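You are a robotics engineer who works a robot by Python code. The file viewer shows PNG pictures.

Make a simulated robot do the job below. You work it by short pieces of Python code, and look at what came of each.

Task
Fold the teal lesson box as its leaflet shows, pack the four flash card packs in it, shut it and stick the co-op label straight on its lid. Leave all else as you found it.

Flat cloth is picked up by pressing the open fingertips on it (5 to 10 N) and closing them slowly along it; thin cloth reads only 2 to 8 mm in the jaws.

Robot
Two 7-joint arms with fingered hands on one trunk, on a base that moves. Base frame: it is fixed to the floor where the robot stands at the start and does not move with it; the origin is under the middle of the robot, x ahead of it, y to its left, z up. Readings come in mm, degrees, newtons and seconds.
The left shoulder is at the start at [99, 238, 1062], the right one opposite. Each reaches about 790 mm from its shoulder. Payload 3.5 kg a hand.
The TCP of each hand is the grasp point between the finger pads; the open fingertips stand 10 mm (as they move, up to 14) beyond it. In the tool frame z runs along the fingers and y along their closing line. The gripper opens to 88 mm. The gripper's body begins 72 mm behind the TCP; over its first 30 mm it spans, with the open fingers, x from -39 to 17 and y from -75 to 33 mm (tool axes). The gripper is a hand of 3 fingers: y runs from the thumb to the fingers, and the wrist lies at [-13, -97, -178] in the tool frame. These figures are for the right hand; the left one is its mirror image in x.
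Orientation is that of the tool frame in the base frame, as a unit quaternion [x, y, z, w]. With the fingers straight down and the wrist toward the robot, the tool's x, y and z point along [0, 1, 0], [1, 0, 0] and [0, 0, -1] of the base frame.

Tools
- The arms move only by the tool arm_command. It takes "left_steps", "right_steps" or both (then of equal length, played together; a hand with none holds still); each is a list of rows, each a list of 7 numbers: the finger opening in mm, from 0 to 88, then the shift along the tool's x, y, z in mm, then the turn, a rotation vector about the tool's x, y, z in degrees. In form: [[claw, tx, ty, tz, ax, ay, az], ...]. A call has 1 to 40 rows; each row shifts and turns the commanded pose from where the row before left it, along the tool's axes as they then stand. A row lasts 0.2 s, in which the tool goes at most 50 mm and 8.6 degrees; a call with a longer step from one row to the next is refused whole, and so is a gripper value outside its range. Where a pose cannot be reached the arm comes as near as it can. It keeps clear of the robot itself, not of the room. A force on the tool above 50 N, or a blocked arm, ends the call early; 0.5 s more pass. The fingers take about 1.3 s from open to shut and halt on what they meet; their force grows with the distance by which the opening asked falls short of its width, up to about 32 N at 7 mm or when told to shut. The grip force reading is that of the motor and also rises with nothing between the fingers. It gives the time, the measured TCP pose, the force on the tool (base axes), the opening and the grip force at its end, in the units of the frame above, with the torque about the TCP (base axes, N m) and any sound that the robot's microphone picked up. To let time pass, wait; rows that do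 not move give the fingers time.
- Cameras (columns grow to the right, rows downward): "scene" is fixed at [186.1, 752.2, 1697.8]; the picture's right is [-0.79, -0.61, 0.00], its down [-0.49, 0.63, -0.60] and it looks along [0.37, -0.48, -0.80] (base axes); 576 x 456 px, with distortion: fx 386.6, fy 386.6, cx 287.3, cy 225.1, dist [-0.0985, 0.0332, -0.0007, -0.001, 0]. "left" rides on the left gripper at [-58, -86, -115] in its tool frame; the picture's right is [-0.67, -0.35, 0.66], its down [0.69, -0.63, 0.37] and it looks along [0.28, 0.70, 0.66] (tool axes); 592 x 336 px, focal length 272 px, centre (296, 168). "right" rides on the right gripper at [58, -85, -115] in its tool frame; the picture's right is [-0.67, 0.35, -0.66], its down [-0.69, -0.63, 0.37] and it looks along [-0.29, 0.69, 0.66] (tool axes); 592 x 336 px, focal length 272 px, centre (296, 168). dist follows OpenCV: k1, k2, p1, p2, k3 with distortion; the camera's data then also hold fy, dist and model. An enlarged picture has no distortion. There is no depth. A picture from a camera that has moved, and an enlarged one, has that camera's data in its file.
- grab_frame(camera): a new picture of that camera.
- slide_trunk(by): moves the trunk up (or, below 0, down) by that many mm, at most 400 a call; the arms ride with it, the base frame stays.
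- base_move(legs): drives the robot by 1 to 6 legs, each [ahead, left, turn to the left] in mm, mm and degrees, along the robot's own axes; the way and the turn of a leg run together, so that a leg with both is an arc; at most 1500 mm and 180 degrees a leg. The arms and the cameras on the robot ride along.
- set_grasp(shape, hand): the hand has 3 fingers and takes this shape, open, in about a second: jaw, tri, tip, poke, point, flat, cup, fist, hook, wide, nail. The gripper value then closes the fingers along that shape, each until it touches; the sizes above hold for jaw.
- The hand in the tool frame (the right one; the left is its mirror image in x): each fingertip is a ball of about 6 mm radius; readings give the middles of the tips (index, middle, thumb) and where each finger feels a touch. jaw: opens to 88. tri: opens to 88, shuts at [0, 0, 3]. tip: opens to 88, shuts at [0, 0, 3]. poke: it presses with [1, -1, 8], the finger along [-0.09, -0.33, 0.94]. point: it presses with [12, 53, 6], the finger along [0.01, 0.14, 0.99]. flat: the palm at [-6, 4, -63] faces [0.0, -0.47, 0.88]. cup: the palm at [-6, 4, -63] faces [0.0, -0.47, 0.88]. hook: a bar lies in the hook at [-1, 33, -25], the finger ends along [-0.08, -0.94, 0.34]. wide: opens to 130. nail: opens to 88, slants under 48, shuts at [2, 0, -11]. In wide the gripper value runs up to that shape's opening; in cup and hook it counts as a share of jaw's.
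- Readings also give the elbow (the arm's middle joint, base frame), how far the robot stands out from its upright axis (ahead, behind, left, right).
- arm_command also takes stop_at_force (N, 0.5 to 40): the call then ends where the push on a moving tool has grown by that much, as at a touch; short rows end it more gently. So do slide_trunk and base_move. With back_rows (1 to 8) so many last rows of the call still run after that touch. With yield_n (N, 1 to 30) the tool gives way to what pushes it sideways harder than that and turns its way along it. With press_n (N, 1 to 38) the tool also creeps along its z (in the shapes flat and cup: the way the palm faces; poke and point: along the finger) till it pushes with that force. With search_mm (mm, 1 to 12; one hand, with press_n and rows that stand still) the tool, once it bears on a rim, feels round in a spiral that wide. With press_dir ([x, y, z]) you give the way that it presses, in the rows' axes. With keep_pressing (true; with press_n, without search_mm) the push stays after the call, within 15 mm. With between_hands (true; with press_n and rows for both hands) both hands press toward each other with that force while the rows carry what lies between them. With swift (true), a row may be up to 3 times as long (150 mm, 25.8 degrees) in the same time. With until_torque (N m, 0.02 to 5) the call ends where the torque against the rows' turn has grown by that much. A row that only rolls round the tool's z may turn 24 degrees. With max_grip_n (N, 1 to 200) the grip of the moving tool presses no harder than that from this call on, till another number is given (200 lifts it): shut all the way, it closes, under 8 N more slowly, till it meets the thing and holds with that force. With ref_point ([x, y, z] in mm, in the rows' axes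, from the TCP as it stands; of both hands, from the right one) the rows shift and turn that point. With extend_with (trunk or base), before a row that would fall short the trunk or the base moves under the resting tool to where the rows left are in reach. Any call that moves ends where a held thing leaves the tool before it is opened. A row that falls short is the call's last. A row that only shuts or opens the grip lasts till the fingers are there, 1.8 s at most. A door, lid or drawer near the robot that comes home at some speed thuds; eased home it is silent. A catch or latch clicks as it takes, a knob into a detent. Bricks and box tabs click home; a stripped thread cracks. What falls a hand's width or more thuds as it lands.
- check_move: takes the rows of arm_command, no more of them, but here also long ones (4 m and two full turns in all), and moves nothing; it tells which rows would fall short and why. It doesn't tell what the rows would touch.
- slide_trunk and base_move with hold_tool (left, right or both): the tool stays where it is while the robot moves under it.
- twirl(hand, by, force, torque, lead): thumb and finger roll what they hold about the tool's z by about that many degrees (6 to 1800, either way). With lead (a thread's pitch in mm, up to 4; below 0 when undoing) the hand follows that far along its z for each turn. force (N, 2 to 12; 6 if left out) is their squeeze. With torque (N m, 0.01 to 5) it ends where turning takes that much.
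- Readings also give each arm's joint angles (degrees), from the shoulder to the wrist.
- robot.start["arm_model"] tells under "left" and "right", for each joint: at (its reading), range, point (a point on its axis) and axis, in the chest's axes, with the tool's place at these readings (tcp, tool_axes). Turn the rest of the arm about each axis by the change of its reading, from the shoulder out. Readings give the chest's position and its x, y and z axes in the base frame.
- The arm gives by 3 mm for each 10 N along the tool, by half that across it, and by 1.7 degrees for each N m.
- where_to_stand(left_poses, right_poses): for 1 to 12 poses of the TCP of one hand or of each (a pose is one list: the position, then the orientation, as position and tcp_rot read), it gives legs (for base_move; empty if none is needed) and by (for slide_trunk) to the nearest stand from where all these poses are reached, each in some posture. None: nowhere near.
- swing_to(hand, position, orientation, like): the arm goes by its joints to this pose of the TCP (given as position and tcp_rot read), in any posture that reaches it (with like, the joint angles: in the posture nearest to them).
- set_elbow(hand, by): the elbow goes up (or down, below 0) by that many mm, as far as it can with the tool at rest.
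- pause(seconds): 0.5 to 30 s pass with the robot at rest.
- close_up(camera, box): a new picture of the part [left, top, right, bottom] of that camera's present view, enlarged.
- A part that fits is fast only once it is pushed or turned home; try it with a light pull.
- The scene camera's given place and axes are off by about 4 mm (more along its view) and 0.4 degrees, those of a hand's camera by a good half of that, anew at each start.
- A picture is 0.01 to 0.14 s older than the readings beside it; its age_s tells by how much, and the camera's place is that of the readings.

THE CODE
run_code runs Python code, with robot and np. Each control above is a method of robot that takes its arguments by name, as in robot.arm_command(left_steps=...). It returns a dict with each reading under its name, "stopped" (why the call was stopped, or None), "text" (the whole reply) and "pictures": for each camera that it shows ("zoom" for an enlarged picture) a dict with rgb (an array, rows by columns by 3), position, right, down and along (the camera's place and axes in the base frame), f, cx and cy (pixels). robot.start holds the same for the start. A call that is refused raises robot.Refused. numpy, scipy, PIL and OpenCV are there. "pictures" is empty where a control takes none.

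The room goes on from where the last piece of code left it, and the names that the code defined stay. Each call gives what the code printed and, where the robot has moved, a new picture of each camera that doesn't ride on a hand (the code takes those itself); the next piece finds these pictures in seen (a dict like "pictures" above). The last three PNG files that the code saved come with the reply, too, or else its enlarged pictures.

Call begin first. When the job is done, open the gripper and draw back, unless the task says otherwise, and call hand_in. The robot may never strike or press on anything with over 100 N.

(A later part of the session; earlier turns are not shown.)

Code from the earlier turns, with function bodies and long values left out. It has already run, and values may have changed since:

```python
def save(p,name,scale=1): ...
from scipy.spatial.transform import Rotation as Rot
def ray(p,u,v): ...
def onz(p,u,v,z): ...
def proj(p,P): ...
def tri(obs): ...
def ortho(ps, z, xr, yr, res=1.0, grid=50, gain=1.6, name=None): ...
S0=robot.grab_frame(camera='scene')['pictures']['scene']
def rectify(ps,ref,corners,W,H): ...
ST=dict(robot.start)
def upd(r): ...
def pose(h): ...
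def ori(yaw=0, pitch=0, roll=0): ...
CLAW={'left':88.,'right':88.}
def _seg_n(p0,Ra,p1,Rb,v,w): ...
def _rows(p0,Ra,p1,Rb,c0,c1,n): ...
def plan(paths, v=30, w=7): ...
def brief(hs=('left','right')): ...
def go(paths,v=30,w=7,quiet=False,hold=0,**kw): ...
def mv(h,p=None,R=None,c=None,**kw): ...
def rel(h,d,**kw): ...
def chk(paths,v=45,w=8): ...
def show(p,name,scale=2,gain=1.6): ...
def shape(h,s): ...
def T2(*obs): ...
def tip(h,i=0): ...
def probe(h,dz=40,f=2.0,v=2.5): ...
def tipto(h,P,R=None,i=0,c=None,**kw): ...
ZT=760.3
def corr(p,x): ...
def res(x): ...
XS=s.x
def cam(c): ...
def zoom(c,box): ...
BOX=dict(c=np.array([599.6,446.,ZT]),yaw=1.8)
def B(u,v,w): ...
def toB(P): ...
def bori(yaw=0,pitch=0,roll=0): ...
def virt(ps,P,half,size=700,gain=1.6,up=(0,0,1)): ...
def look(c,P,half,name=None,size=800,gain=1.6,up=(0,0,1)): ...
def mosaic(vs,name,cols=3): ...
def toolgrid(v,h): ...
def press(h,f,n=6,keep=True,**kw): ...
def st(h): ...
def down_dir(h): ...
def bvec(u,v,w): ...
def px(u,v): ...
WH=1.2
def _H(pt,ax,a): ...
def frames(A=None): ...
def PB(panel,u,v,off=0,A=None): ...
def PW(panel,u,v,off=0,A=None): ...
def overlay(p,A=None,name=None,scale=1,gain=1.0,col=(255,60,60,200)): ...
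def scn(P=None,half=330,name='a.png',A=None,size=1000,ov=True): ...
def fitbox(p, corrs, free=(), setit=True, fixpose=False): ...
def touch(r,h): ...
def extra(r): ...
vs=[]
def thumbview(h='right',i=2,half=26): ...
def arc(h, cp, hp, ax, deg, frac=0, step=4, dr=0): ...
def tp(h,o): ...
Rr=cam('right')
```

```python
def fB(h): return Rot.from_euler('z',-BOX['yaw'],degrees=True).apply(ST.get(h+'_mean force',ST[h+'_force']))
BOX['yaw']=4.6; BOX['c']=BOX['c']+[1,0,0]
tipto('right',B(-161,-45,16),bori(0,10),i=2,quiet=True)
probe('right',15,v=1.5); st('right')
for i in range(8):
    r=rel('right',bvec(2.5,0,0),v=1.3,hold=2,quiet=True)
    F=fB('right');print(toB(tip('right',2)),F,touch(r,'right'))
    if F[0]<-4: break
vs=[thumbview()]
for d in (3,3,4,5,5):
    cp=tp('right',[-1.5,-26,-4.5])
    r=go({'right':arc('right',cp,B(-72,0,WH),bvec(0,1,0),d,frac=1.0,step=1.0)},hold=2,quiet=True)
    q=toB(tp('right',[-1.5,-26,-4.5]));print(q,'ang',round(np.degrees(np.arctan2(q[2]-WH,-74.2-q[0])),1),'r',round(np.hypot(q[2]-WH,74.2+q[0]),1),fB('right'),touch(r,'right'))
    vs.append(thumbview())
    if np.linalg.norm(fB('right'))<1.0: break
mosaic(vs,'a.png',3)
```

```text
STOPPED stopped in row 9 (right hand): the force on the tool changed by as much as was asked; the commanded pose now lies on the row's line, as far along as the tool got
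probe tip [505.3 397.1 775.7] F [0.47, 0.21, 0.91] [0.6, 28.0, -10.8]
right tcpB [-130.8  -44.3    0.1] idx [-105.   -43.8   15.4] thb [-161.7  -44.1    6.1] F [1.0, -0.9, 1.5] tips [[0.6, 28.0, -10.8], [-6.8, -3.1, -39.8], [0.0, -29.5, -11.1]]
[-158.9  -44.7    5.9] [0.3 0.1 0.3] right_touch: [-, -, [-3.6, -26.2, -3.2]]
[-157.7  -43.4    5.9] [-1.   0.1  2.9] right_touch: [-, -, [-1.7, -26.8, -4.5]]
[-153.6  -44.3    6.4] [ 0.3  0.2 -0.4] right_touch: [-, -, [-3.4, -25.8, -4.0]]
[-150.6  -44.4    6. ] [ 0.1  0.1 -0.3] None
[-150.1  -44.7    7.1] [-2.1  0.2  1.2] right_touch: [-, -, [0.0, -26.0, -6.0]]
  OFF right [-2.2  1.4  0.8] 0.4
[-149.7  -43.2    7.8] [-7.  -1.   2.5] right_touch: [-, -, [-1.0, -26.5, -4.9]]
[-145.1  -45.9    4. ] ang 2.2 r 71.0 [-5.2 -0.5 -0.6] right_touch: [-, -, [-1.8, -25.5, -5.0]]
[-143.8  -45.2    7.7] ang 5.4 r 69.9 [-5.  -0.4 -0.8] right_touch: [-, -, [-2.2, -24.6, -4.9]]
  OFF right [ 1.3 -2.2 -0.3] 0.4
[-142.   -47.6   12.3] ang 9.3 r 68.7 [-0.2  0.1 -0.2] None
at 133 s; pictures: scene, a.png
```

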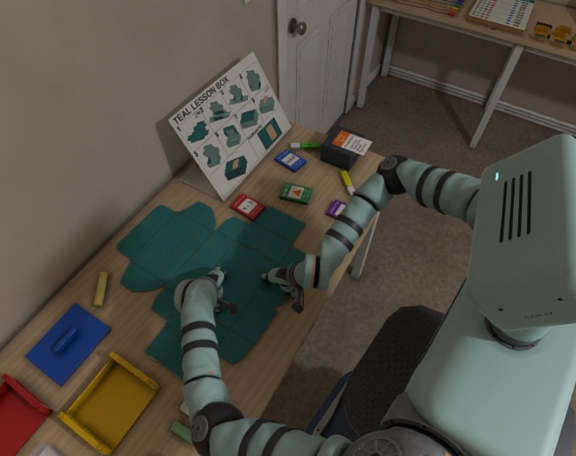

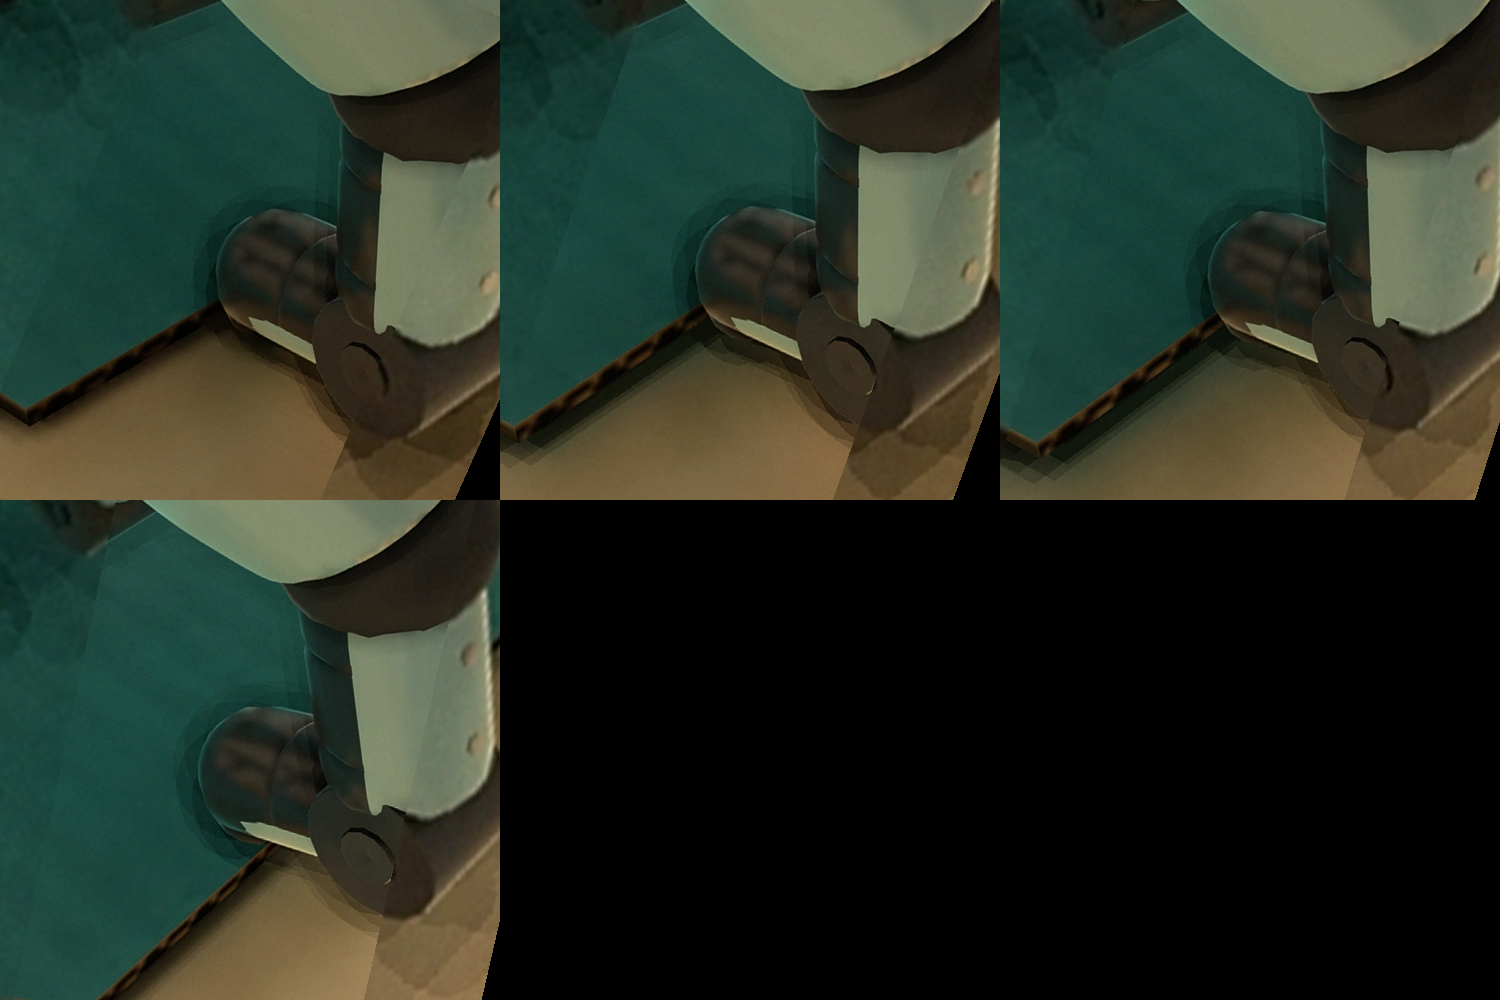

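```python
go({'right':[(pose('right')[0]+[-10,0,40],),([470,230,880],ori(10))]})
S1=cam('scene')
tl=[zoom('scene',[a,b,a+150,b+118]) for a,b in [(150,335),(230,240),(270,150),(120,200),(120,290)]]
ortho([S1]+tl,ZT,(280,1000),(-280,1000),1.0,name='a.png')
```

```text
right [468.3 231.4 879.8] y [0.99, 0.17, -0.01] z [-0.01, 0.0, -1.0] F [0.2, -1.3, 0.2] w 44.9 g 0.0 J [72, 74, -89, 130, 50, -68, 103] E [284, -41, 1176]
at 138 s; pictures: scene, a.png
```

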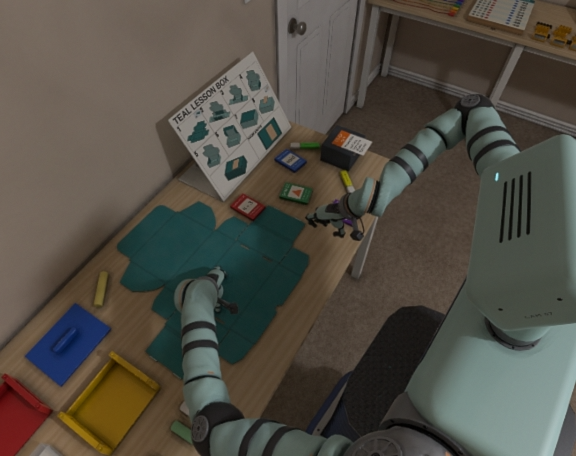

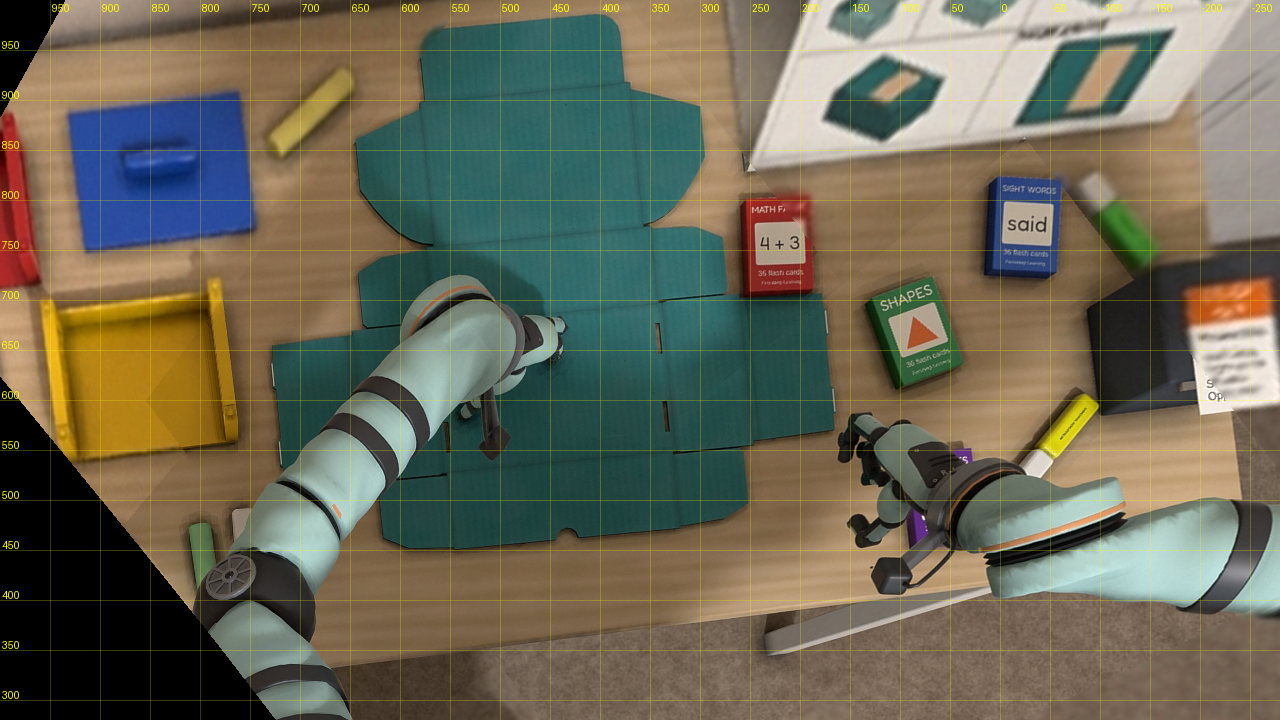

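```python
p,R=pose('left')
r=mv('left',p+[-131,-12,0],Rot.from_euler('z',1.0,degrees=True)*R,v=8,press_n=8,press_dir=down_dir('left'),keep_pressing=True)
BOX['c']=BOX['c']+[-128,-12,0];BOX['yaw']=6.5
st('left')
V=scn()
```

```text
left [483.5 483.6 772.3] y [0.58, -0.81, 0.01] z [0.01, -0.01, -1.0] F [2.5, 0.6, 7.0] w 81.1 g 0.0 J [40, 35, -54, 101, 59, -62, 24] E [271, 806, 969]
left tcpB [10.3 45.5 12. ] idx [30.6 -0.7  9.8] thb [-14.5  90.2   9.5] F [2.5, 0.6, 7.0] tips [[-4.7, 50.2, 2.8], [8.7, 48.8, 3.5], [0.0, -51.2, 1.9]]
at 142 s; pictures: scene, a.png
```

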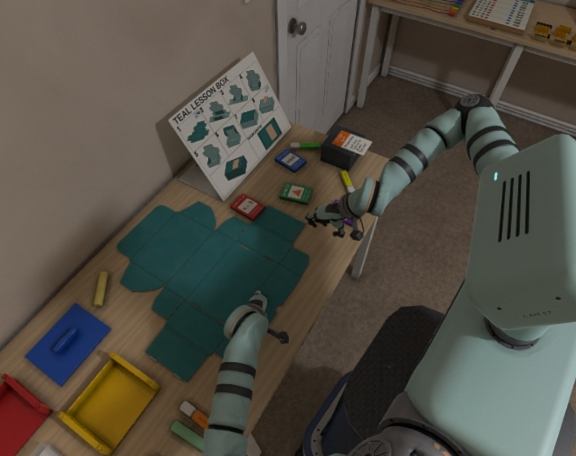

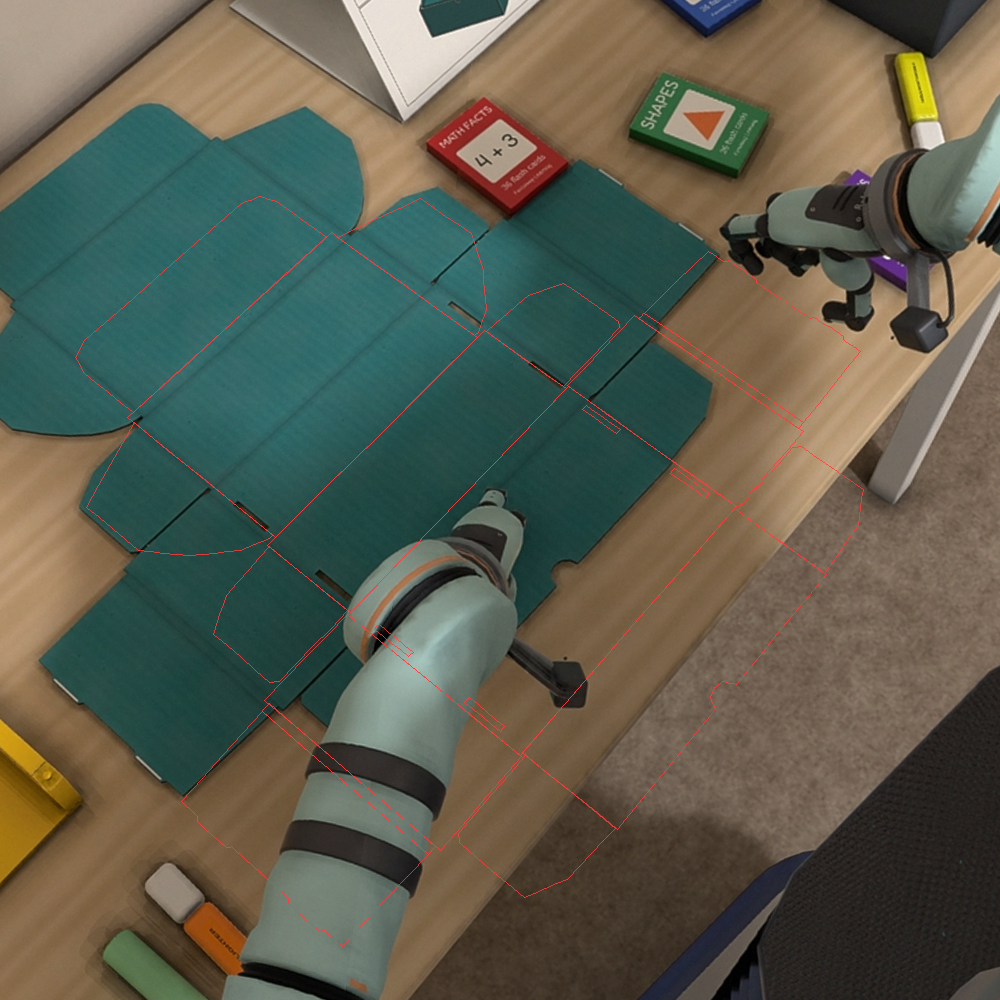

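```python
fitbox(V,[('dR',266,-172.6,305,107),('iR',68.5,-275.3,577,160),('iR',-68.5,-275.3,719,254),('iL',68.5,275.3,40,661),('iL',-68.5,275.3,182,793),('eBL',133.2,182.8,79,508),('eFR',-133.2,-182.8,708,418)])
rel('left',[0,0,70])
r=upd(robot.slide_trunk(by=-70)); print(ST['chest position'])
shape('left','poke');shape('right','poke');go({'left':[(None,None,0)],'right':[(None,None,0)]},hold=2)
P={'left':[(B(160,148,70),bori(-15,20)),(B(160,148,10),)],'right':[(B(160,-148,70),bori(15,20)),(B(160,-148,10),)]}
print(chk(P))
```

```text
pose [609.2 451.6 760.3] 4.84 {} res [  1.7   1.8   3.6   3.7   1.6   5.8  -4.4   1.2  -3.5   4.6  -2.2   0.8   3.2 -19.8]
left [481.9 481.3 839. ] y [0.58, -0.81, -0.0] z [0.0, 0.01, -1.0] F [-0.4, -0.2, -0.6] w 81.0 g 0.0 J [45, 39, -52, 109, 67, -73, 33] E [294, 818, 997]
  OFF left [-1.6 -2.3 -3.3] 0.8
[70.8, 435.2, 1101.2]
left poke [[0.0, 10.8, 5.0], [7.7, -3.1, -36.7], [-8.3, 2.1, -32.8]] 0.0
right poke [[1.6, 4.2, 3.9], [-8.1, -2.1, -35.0], [10.5, 1.4, -30.6]] 0.0
left [482.4 481.6 772.4] y [0.58, -0.81, 0.0] z [-0.0, -0.01, -1.0] F [-0.5, 2.3, 9.9] w 0.0 g 0.0 J [52, 45, -56, 116, 65, -71, 40] E [326, 837, 940]
right [468.7 231.2 809.6] y [0.99, 0.17, -0.01] z [-0.01, 0.01, -1.0] F [0.7, -0.1, 0.2] w 0.0 g 0.1 J [49, 74, -57, 136, 56, -81, 95] E [268, -62, 1035]
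  OFF left [ 0.4 -1.1  2.6] 0.1
every row is in reach
left fingertips at the last pose, as now bent (base frame): [[757.0, 611.0, 765.0], [741.0, 622.0, 804.0], [742.0, 610.0, 799.0]]
right fingertips at the last pose, as now bent (base frame): [[782.0, 321.0, 768.0], [769.0, 306.0, 806.0], [766.0, 318.0, 803.0]]
at 156 s; pictures: scene
```

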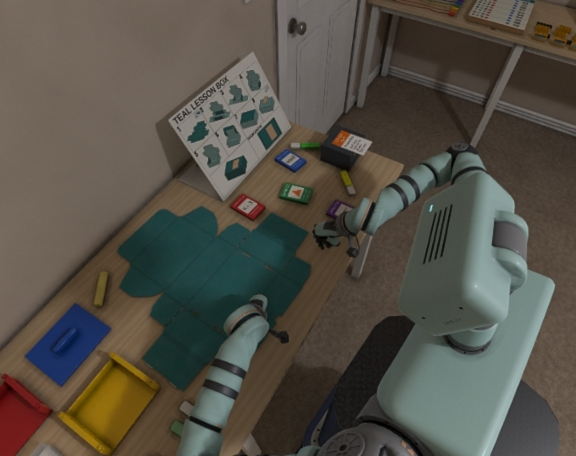

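```python
go({'left':[(pose('left')[0]+[0,0,70],),([520,720,880],ori(-20,10))],'right':[(pose('right')[0]+[0,0,50],),([520,200,880],ori(15,10))]})
V=scn()
```

```text
left [520.3 720.1 877.1] y [0.92, -0.34, 0.17] z [0.17, -0.05, -0.98] F [0.4, -0.1, -0.2] w 0.0 g 0.1 J [30, 88, -29, 128, 64, -51, 57] E [192, 968, 1077]
right [520.9 200.1 879.4] y [0.95, 0.25, 0.17] z [0.17, 0.04, -0.99] F [0.1, -0.4, -0.3] w 0.0 g 0.0 J [50, 84, -48, 134, 56, -64, 81] E [241, -82, 1088]
  OFF left [ 0.3  0.1 -2.9] 0.4
at 159 s; pictures: scene, a.png
```

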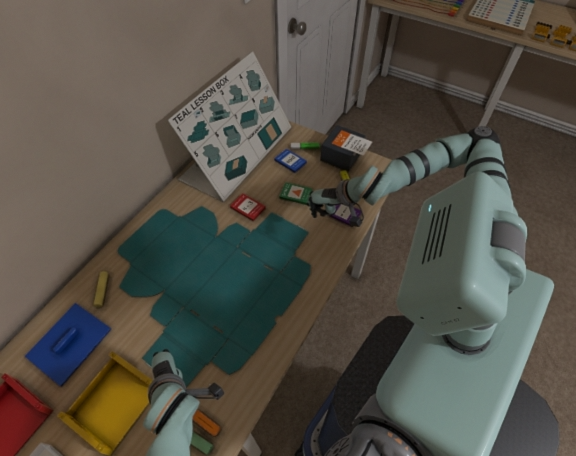

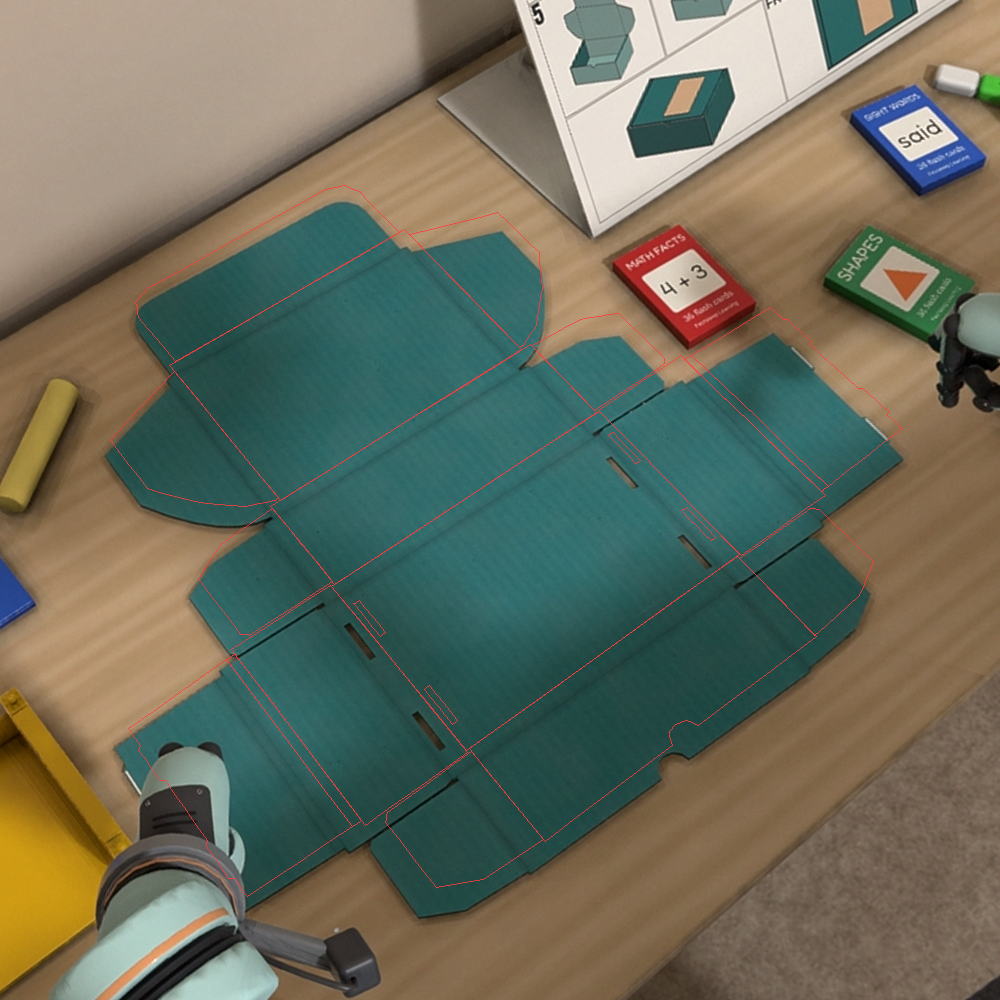

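```python
fitbox(V,[('dR',266,-172.6,501,232),('dL',266,172.6,104,456),('iR',68.5,-275.3,773,334),('iR',-68.5,-275.3,903,461),('iL',68.5,275.3,113,749),('eBL',133.2,182.8,189,596),('eFL',-133.2,182.8,418,917),('base',39.2,109.5,359,641),('base',-39.2,109.5,429,730),('base',39.2,-109.5,622,472),('base',-39.2,-109.5,694,551)])
def tgt(h,P,R,i=0,c=None): return (np.array(P,float)-R.apply(ST[h+'_fingertips'][i]),R,c)
RL,RR=bori(-15,20),bori(15,20)
go({'left':[tgt('left',B(161,148,70),RL),tgt('left',B(161,148,16),RL)],'right':[tgt('right',B(161,-148,70),RR),tgt('right',B(161,-148,16),RR)]})
probe('left',15,v=1.5);probe('right',15,v=1.5)
st('left');st('right')
V=scn()
```

```text
pose [595.1 466.5 760.3] 3.45 {} res [ 0.1 -0.7  0.  -0.9  0.1 -0.6  0.3 -1.2  0.3 -0.6 -0.4  1.  -0.   0.3  0.2  0.1 -0.5  0.6 -0.3  0.9  0.2  0.9]
left [746.1 625.8 777.2] y [0.92, -0.19, 0.34] z [0.33, -0.06, -0.94] F [-0.1, -0.3, 0.0] w 0.0 g 0.0 J [55, 38, -42, 73, 36, -44, 49] E [343, 805, 939]
right [763.7 330.  779.9] y [0.89, 0.3, 0.34] z [0.33, 0.11, -0.94] F [-0.1, -1.2, -0.5] w 0.0 g 0.1 J [67, 34, -57, 63, 39, -35, 51] E [386, 110, 973]
  OFF right [-0.9  3.9  1. ] 0.5
STOPPED stopped in row 9 (left hand): the force on the tool changed by as much as was asked; the commanded pose now lies on the row's line, as far along as the tool got
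probe tip [746.1 625.  765.5] F [0.45, 0.23, 0.14] [-1.7, -0.2, 2.3]
STOPPED stopped in row 10 (right hand): the force on the tool changed by as much as was asked; the commanded pose now lies on the row's line, as far along as the tool got
probe tip [763.7 330.5 764.9] F [0.07, -0.14, 0.58] [2.2, -0.1, 2.7]
left tcpB [160.  150.9   7.4] idx [160.2 149.1   5.2] thb [146.  149.5  38.8] F [-0.5, -1.4, 0.1] tips [[-1.7, -0.2, 2.3], [6.6, -2.8, -40.7], [-4.9, -1.8, -34.0]]
right tcpB [ 159.8 -148.3    7.2] idx [ 160.1 -146.     4.6] thb [ 143.5 -147.3   39.8] F [-0.1, 0.4, -0.1] tips [[2.2, -0.1, 2.7], [-7.7, -2.2, -38.7], [5.3, -3.3, -35.9]]
at 168 s; pictures: scene, a.png
```

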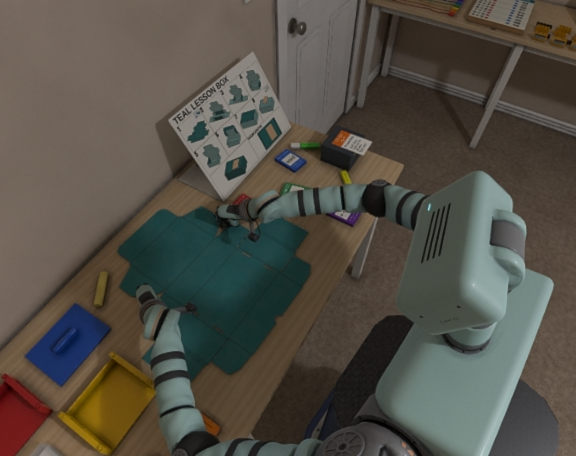

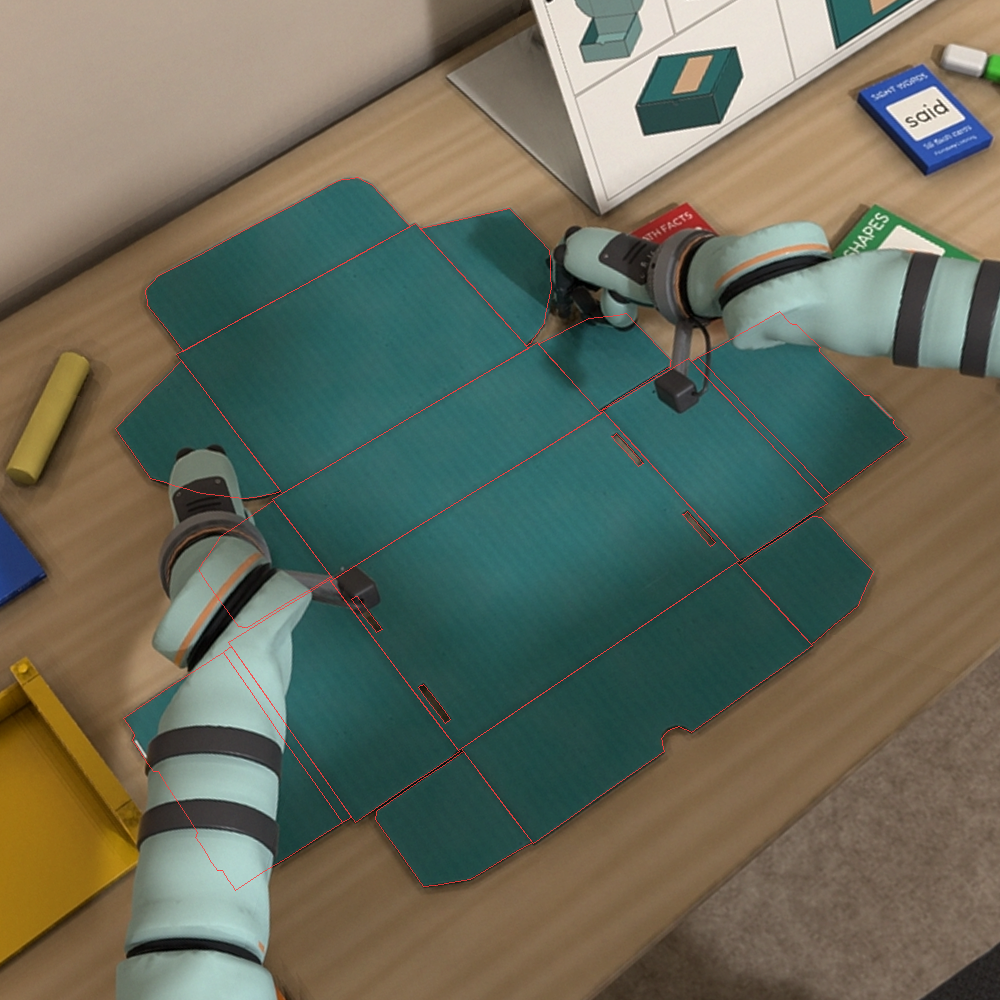

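```python
S0c=corr(S0,XS)
print('hl',onz(S0c,184,403,770),onz(S0c,191,408,770),onz(S0c,219,428,770))
pl,pr=pose('left')[0],pose('right')[0]
r=go({'left':[(pl+[-60,-17,0],)],'right':[(pr+[-54,-17,0],)]},v=4,press_n=1.5,press_dir=down_dir('left'))
st('left');st('right')
BOX['c']=BOX['c']+[-50,-15,0];BOX['yaw']+=1.1
V=scn()
```

```text
hl [486.2 753.1 770. ] [465.9 750.8 770. ] [387.3 742.3 770. ]
left [684.7 608.5 768.6] y [0.92, -0.19, 0.34] z [0.33, -0.06, -0.94] F [0.8, 0.0, 1.1] w 0.0 g 0.0 J [45, 39, -38, 89, 29, -54, 57] E [307, 822, 909]
right [709.8 311.9 768.1] y [0.89, 0.3, 0.35] z [0.33, 0.11, -0.94] F [0.6, -0.5, 1.5] w 0.0 g 0.1 J [57, 40, -52, 81, 32, -43, 58] E [348, 67, 945]
left tcpB [ 97.9 136.3   8.3] idx [ 99.3 133.4   5.4] thb [ 83.9 134.9  39.7] F [0.8, 0.0, 1.1] tips [[-2.5, 1.0, 3.4], [6.6, -2.8, -40.7], [-4.9, -1.8, -34.0]]
right tcpB [ 105.2 -161.3    7.8] idx [ 105.8 -158.8    5.4] thb [  88.8 -160.3   40.3] F [0.6, -0.5, 1.5] tips [[2.2, 0.4, 2.7], [-7.7, -2.2, -38.7], [5.3, -3.3, -35.9]]
at 172 s; pictures: scene, a.png
```

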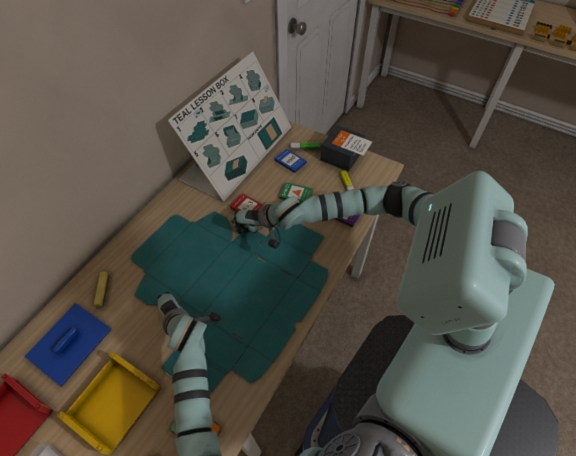

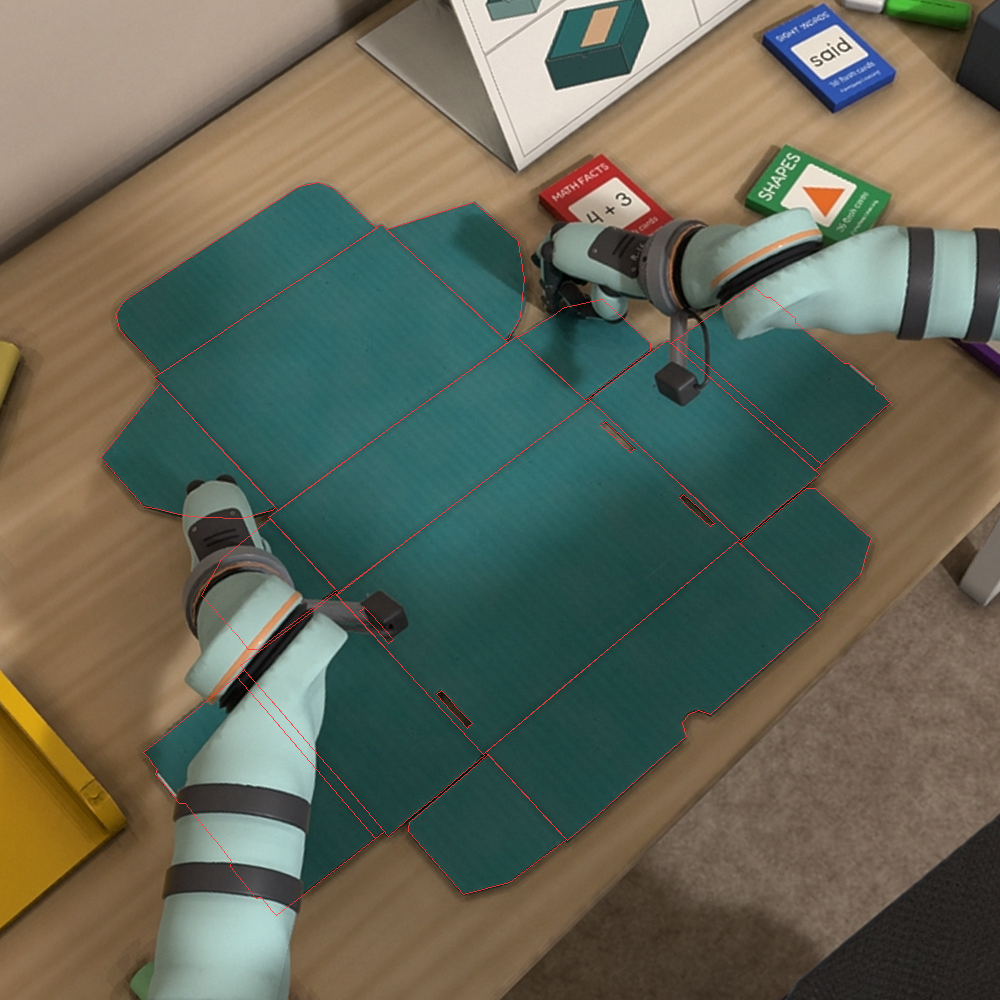

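```python
pl,pr=pose('left')[0],pose('right')[0]
r=go({'left':[(pl+[-72,-12,0],)],'right':[(pr+[-62,-12,0],)]},v=4,press_n=1.5,press_dir=down_dir('left'))
BOX['c']=BOX['c']+[-66,-16,0];BOX['yaw']+=1.9
pl,pr=pose('left')[0],pose('right')[0]
go({'left':[(pl+[4,0,0],),(pl+[4,0,60],)],'right':[(pr+[4,0,0],),(pr+[4,0,60],)]},v=15)
V=scn()
```

```text
left [611.8 596.7 766.9] y [0.92, -0.19, 0.34] z [0.33, -0.06, -0.94] F [0.8, 0.0, 0.5] w 0.0 g 0.0 J [34, 40, -35, 107, 25, -64, 63] E [255, 837, 882]
right [647.3 301.1 766.2] y [0.89, 0.3, 0.34] z [0.33, 0.11, -0.94] F [0.7, -0.7, 1.4] w 0.0 g 0.1 J [47, 45, -48, 98, 28, -51, 64] E [306, 31, 927]
left [616.6 597.1 827. ] y [0.92, -0.19, 0.34] z [0.33, -0.06, -0.94] F [0.1, 0.5, 0.0] w 0.0 g 0.1 J [39, 42, -32, 112, 35, -74, 64] E [277, 842, 898]
right [651.5 300.1 827.3] y [0.89, 0.3, 0.34] z [0.33, 0.11, -0.94] F [-0.5, 0.3, -0.2] w 0.0 g 0.1 J [51, 49, -46, 104, 38, -59, 65] E [324, 19, 955]
at 177 s; pictures: scene, a.png
```

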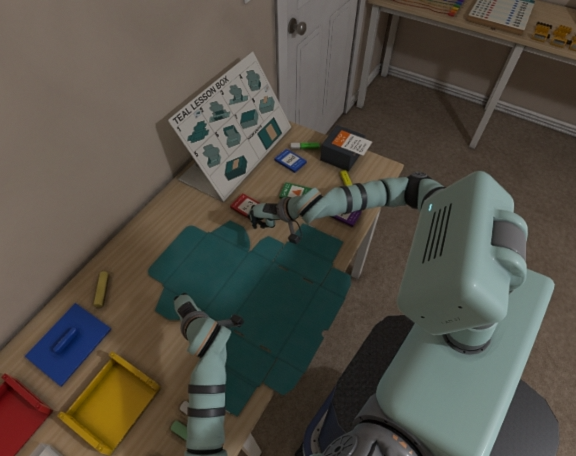

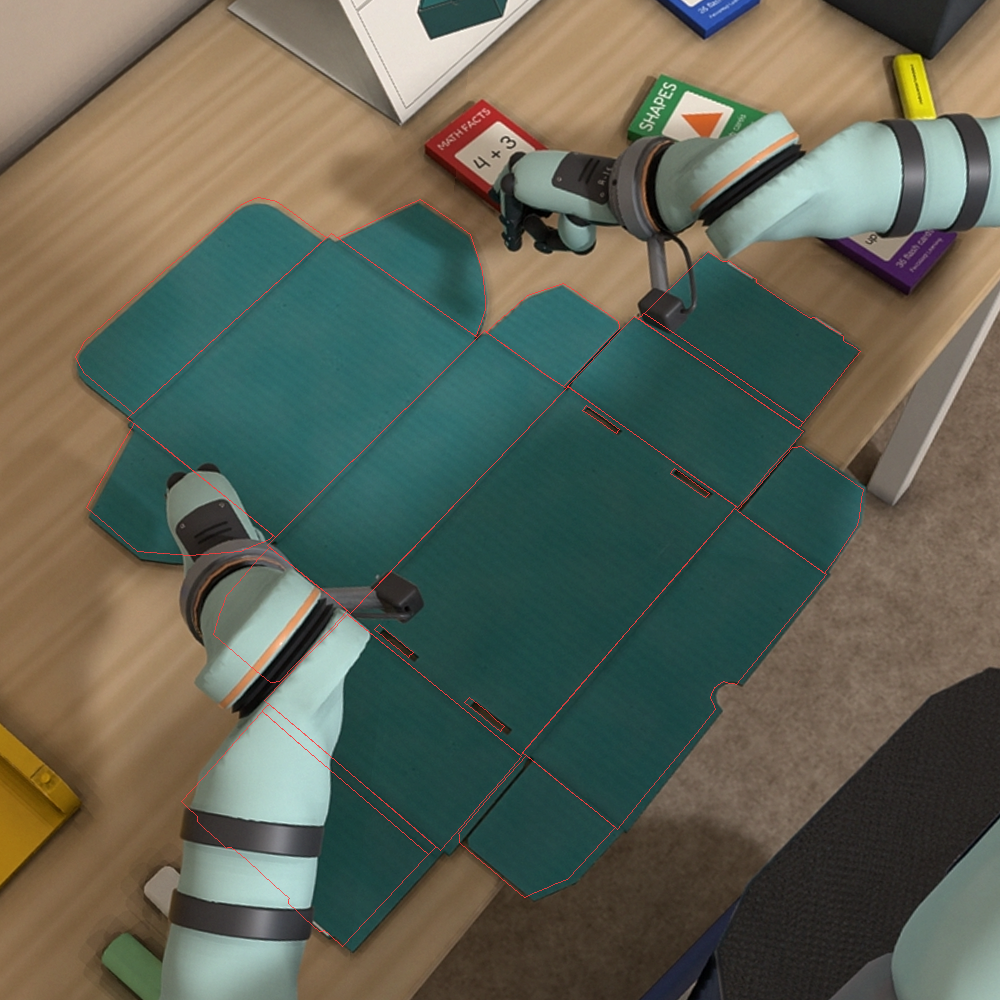

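```python
fitbox(V,[('dR',266,-172.6,418,202),('dL',266,172.6,88,515),('iR',68.5,-275.3,707,254),('iR',-68.5,-275.3,859,352),('iL',-68.5,275.3,349,951),('eFL',-133.2,182.8,534,900),('base',39.2,109.5,398,646),('base',-39.2,109.5,491,718),('base',39.2,-109.5,602,420),('base',-39.2,-109.5,692,483)])
r=upd(robot.slide_trunk(by=60)); print(ST['chest position'])
r=upd(robot.base_move(legs=[[-70,-15,0],[0,0,6]])); extra(r); print(ST['robot x, y, heading'])
for h in('left','right'): upd(robot.set_elbow(hand=h,by=120))
brief()
shape('left','jaw');shape('right','nail');mv('right',c=45,hold=3,quiet=True)
P={'left':[(B(22,50,70),bori(-65))],'right':[(B(-150,-55,70),bori(0,5))]}
print(chk(P)); go(P)
```

```text
pose [475.9 435.4 760.3] 7.12 {} res [-0.   0.2 -0.2 -0.2 -0.1 -1.6  1.  -1.3  1.   0.7 -1.2  0.7 -0.1 -0.6 -0.7 -0.1  0.3  1.1  0.   0.8]
[49.2, 436.7, 1164.0]
[-32.9, 421.6, 6.2]
left [526.3 640.3 887.2] y [0.94, -0.09, 0.34] z [0.34, -0.03, -0.94] F [0.3, -1.0, 0.8] w 0.0 g 0.0 J [52, 54, -57, 107, 33, -64, 83] E [184, 881, 1050]
right [593.5 350.1 886.4] y [0.85, 0.39, 0.35] z [0.31, 0.15, -0.94] F [-0.2, -0.3, -0.4] w 0.0 g 0.1 J [65, 54, -71, 97, 33, -47, 81] E [307, 39, 1093]
left jaw [[-3.9, 44.0, 4.2], [9.3, 47.0, 3.7], [0.4, -48.6, 1.7]] 82.2
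right nail [[0.2, 42.5, 4.1], [-7.7, -2.2, -38.7], [0.1, -47.2, 1.8]] 78.7
every row is in reach
left fingertips at the last pose, as now bent (base frame): [[514.0, 444.0, 828.0], [527.0, 451.0, 827.0], [466.0, 531.0, 829.0]]
right fingertips at the last pose, as now bent (base frame): [[361.0, 366.0, 845.0], [328.0, 354.0, 871.0], [304.0, 360.0, 840.0]]
left [491.7 487.3 831.4] y [0.53, -0.85, 0.01] z [0.01, -0.0, -1.0] F [0.0, 0.6, -0.4] w 82.4 g 0.1 J [77, 38, -84, 85, 90, -40, 10] E [278, 788, 1106]
right [331.9 361.3 831.5] y [0.99, 0.12, 0.09] z [0.09, 0.01, -1.0] F [-1.0, -0.1, 0.0] w 45.0 g 0.0 J [43, 43, -71, 136, 46, -122, 129] E [252, 50, 979]
  OFF right [-2.  -0.9  1.2] 0.2
at 189 s; pictures: scene
```

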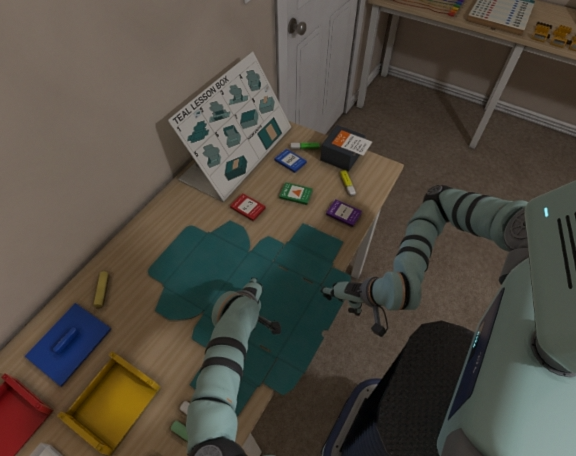

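```python
def hold(h,P,R,f=8):
    mv(h,np.array(P)+[0,0,22],R,quiet=True); rel(h,[0,0,-25],v=2.5,stop_at_force=3,quiet=True); press(h,f,press_dir=down_dir(h))
def go(paths,v=30,w=7,quiet=False,hold=0,**kw):
    rows,cur=plan(paths,v,w)
    for h in rows: rows[h]+=[[cur[h][2],0,0,0,0,0,0]]*hold
    n=len(next(iter(rows.values())))
    for h in ('left','right'): ST.pop(h+'_mean force',None)
    for i in range(0,n,40):
        r=upd(robot.arm_command(**{h+'_steps':rows[h][i:i+40] for h in rows},**kw))
        for h in rows: CLAW[h]=rows[h][i:i+40][-1][0]
        extra(r)
        if r['stopped']: print('STOPPED',r['stopped'][:90]); break
    if not quiet: brief(tuple(paths))
    if not r['stopped'] and 'press_n' not in kw:
        for h in paths:
            e=np.linalg.norm(pose(h)[0]-cur[h][0]); a=np.degrees((pose(h)[1].inv()*cur[h][1]).magnitude())
            if e>4 or a>2: print('  OFF',h,pose(h)[0]-cur[h][0],round(a,1))
    return r
hold('left',B(22,50,0),bori(-65),9); st('left')
R=bori(0,22)
go({'right':[tgt('right',B(-170,-55,30),R,2),tgt('right',B(-170,-55,-9),R,2),tgt('right',B(-143,-55,-9),R,2)]},v=12); st('right')
def fw(a,r,v=-55,off=7.1):  # ball centre for front wall angle a, pushing on its outside
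    return PW('F',-74.2-r,v,-off,{'F':a})
def fw_go(al,rl,pl):
    r=go({'right':[tgt('right',fw(a,rr),bori(0,p),2) for a,rr,p in zip(al,rl,pl)]},v=5,hold=3,quiet=True)
    q=toB(tip('right',2));a=al[-1];F=fB('right');n=np.array([np.sin(np.radians(a)),0,np.cos(np.radians(a))])
    print(a,q,F,'M',round(float(-F@n*rl[-1]/1000),3),touch(r,'right'))
for a0,a1 in [(0,5),(5,10),(10,20),(20,30),(30,45)]:
    al=np.linspace(a0,a1,4)[1:]; fw_go(al,np.interp(al,[0,60],[68,62]),np.interp(al,[0,60],[22,5]))
look('right',tip('right',2),70,'b.png',gain=2)
```

```text
STOPPED stopped in row 5 (left hand): the force on the tool changed by as much as was asked; the c
left [491.4 487.9 770.3] y [0.53, -0.85, 0.01] z [0.0, -0.01, -1.0] F [-2.6, 2.0, 9.4] w 82.3 g 0.0 J [71, 33, -83, 76, 90, -36, 0] E [271, 773, 1064]
left tcpB [21.9 50.2 10. ] idx [37.7  4.1  8.4] thb [ 0.8 95.6  9. ] F [-2.6, 2.0, 9.4] tips [[-4.9, 48.5, 2.2], [8.6, 50.2, 2.9], [-0.2, -50.1, 0.4]]
right [372.2 365.7 755.3] y [0.92, 0.12, 0.37] z [0.37, 0.04, -0.93] F [-0.7, 0.0, -0.9] w 45.0 g 0.0 J [43, 41, -88, 118, 10, -104, 134] E [244, 60, 970]
right tcpB [-111.6  -56.3   -5. ] idx [-88.2 -56.3  16. ] thb [-142.4  -56.5   -6. ] F [-0.7, 0.0, -0.9] tips [[-0.1, 29.5, -10.8], [-8.7, -3.6, -40.3], [-0.2, -29.0, -10.5]]
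5.0 [-142.8  -56.5   -1.4] [ 0.2  0.3 -1.4] M 0.093 right_touch: [-, -, [-2.1, -28.1, -17.3]]
10.0 [-140.9  -54.1    5.9] [-0.4 -0.3 -1.8] M 0.125 right_touch: [-, -, [0.5, -28.9, -17.1]]
20.0 [-139.1  -55.7   17.5] [-1.6 -0.5 -2.4] M 0.187 right_touch: [-, -, [0.1, -27.0, -16.0]]
30.0 [-135.5  -53.6   28.1] [-1.7 -1.1 -2.8] M 0.216 right_touch: [-, -, [0.1, -28.2, -15.4]]
45.0 [-122.7  -55.4   42.3] [-3.3 -1.3 -2.9] M 0.278 right_touch: [-, -, [0.6, -27.7, -15.0]]
at 204 s; pictures: scene, b.png
```

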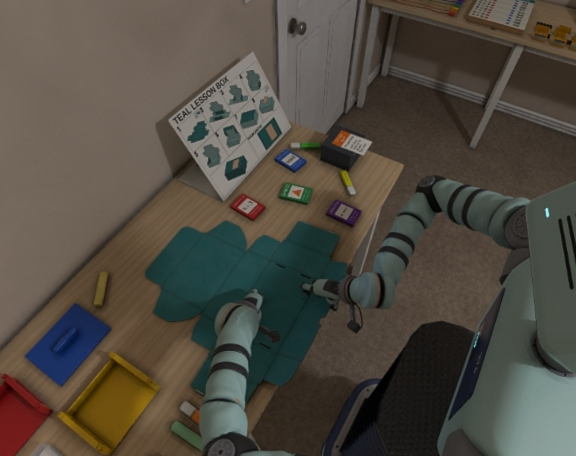

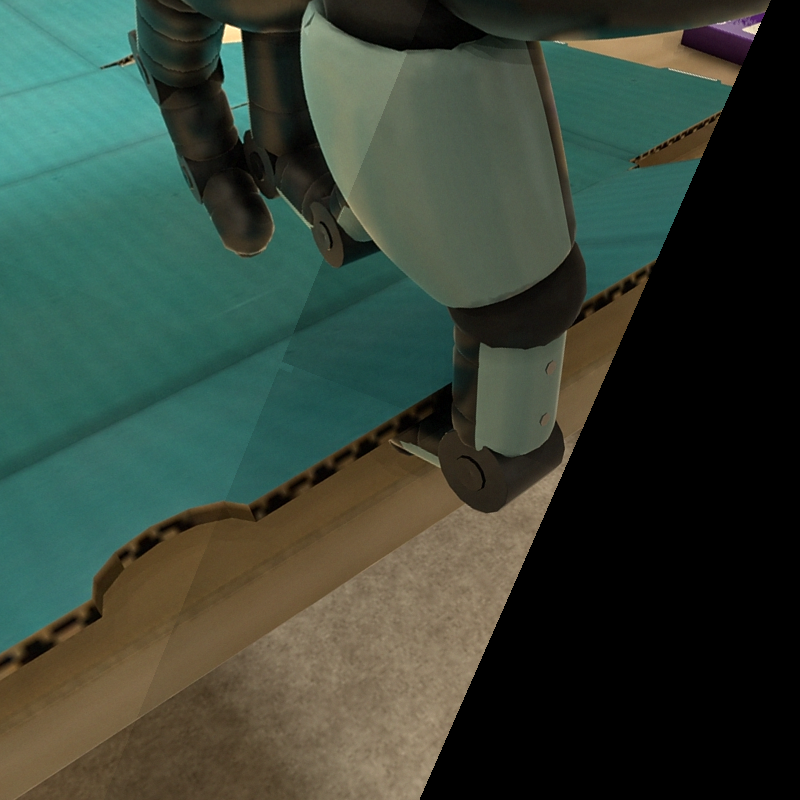

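```python
st('left'); V=scn(A={'F':40}); overlay(cam('right'),{'F':40},'b.png',2,1.6); overlay(cam('left'),{'F':40},'c.png',2,1.6)
```

```text
left tcpB [24.5 48.6 15.7] idx [40.3  2.5 13.1] thb [ 5.1 92.1 15.4] F [1.5, 0.6, 9.8] tips [[-4.9, 48.5, 2.2], [8.6, 50.6, 4.1], [0.6, -47.6, 0.7]]
at 209 s; pictures: a.png, b.png, c.png
```

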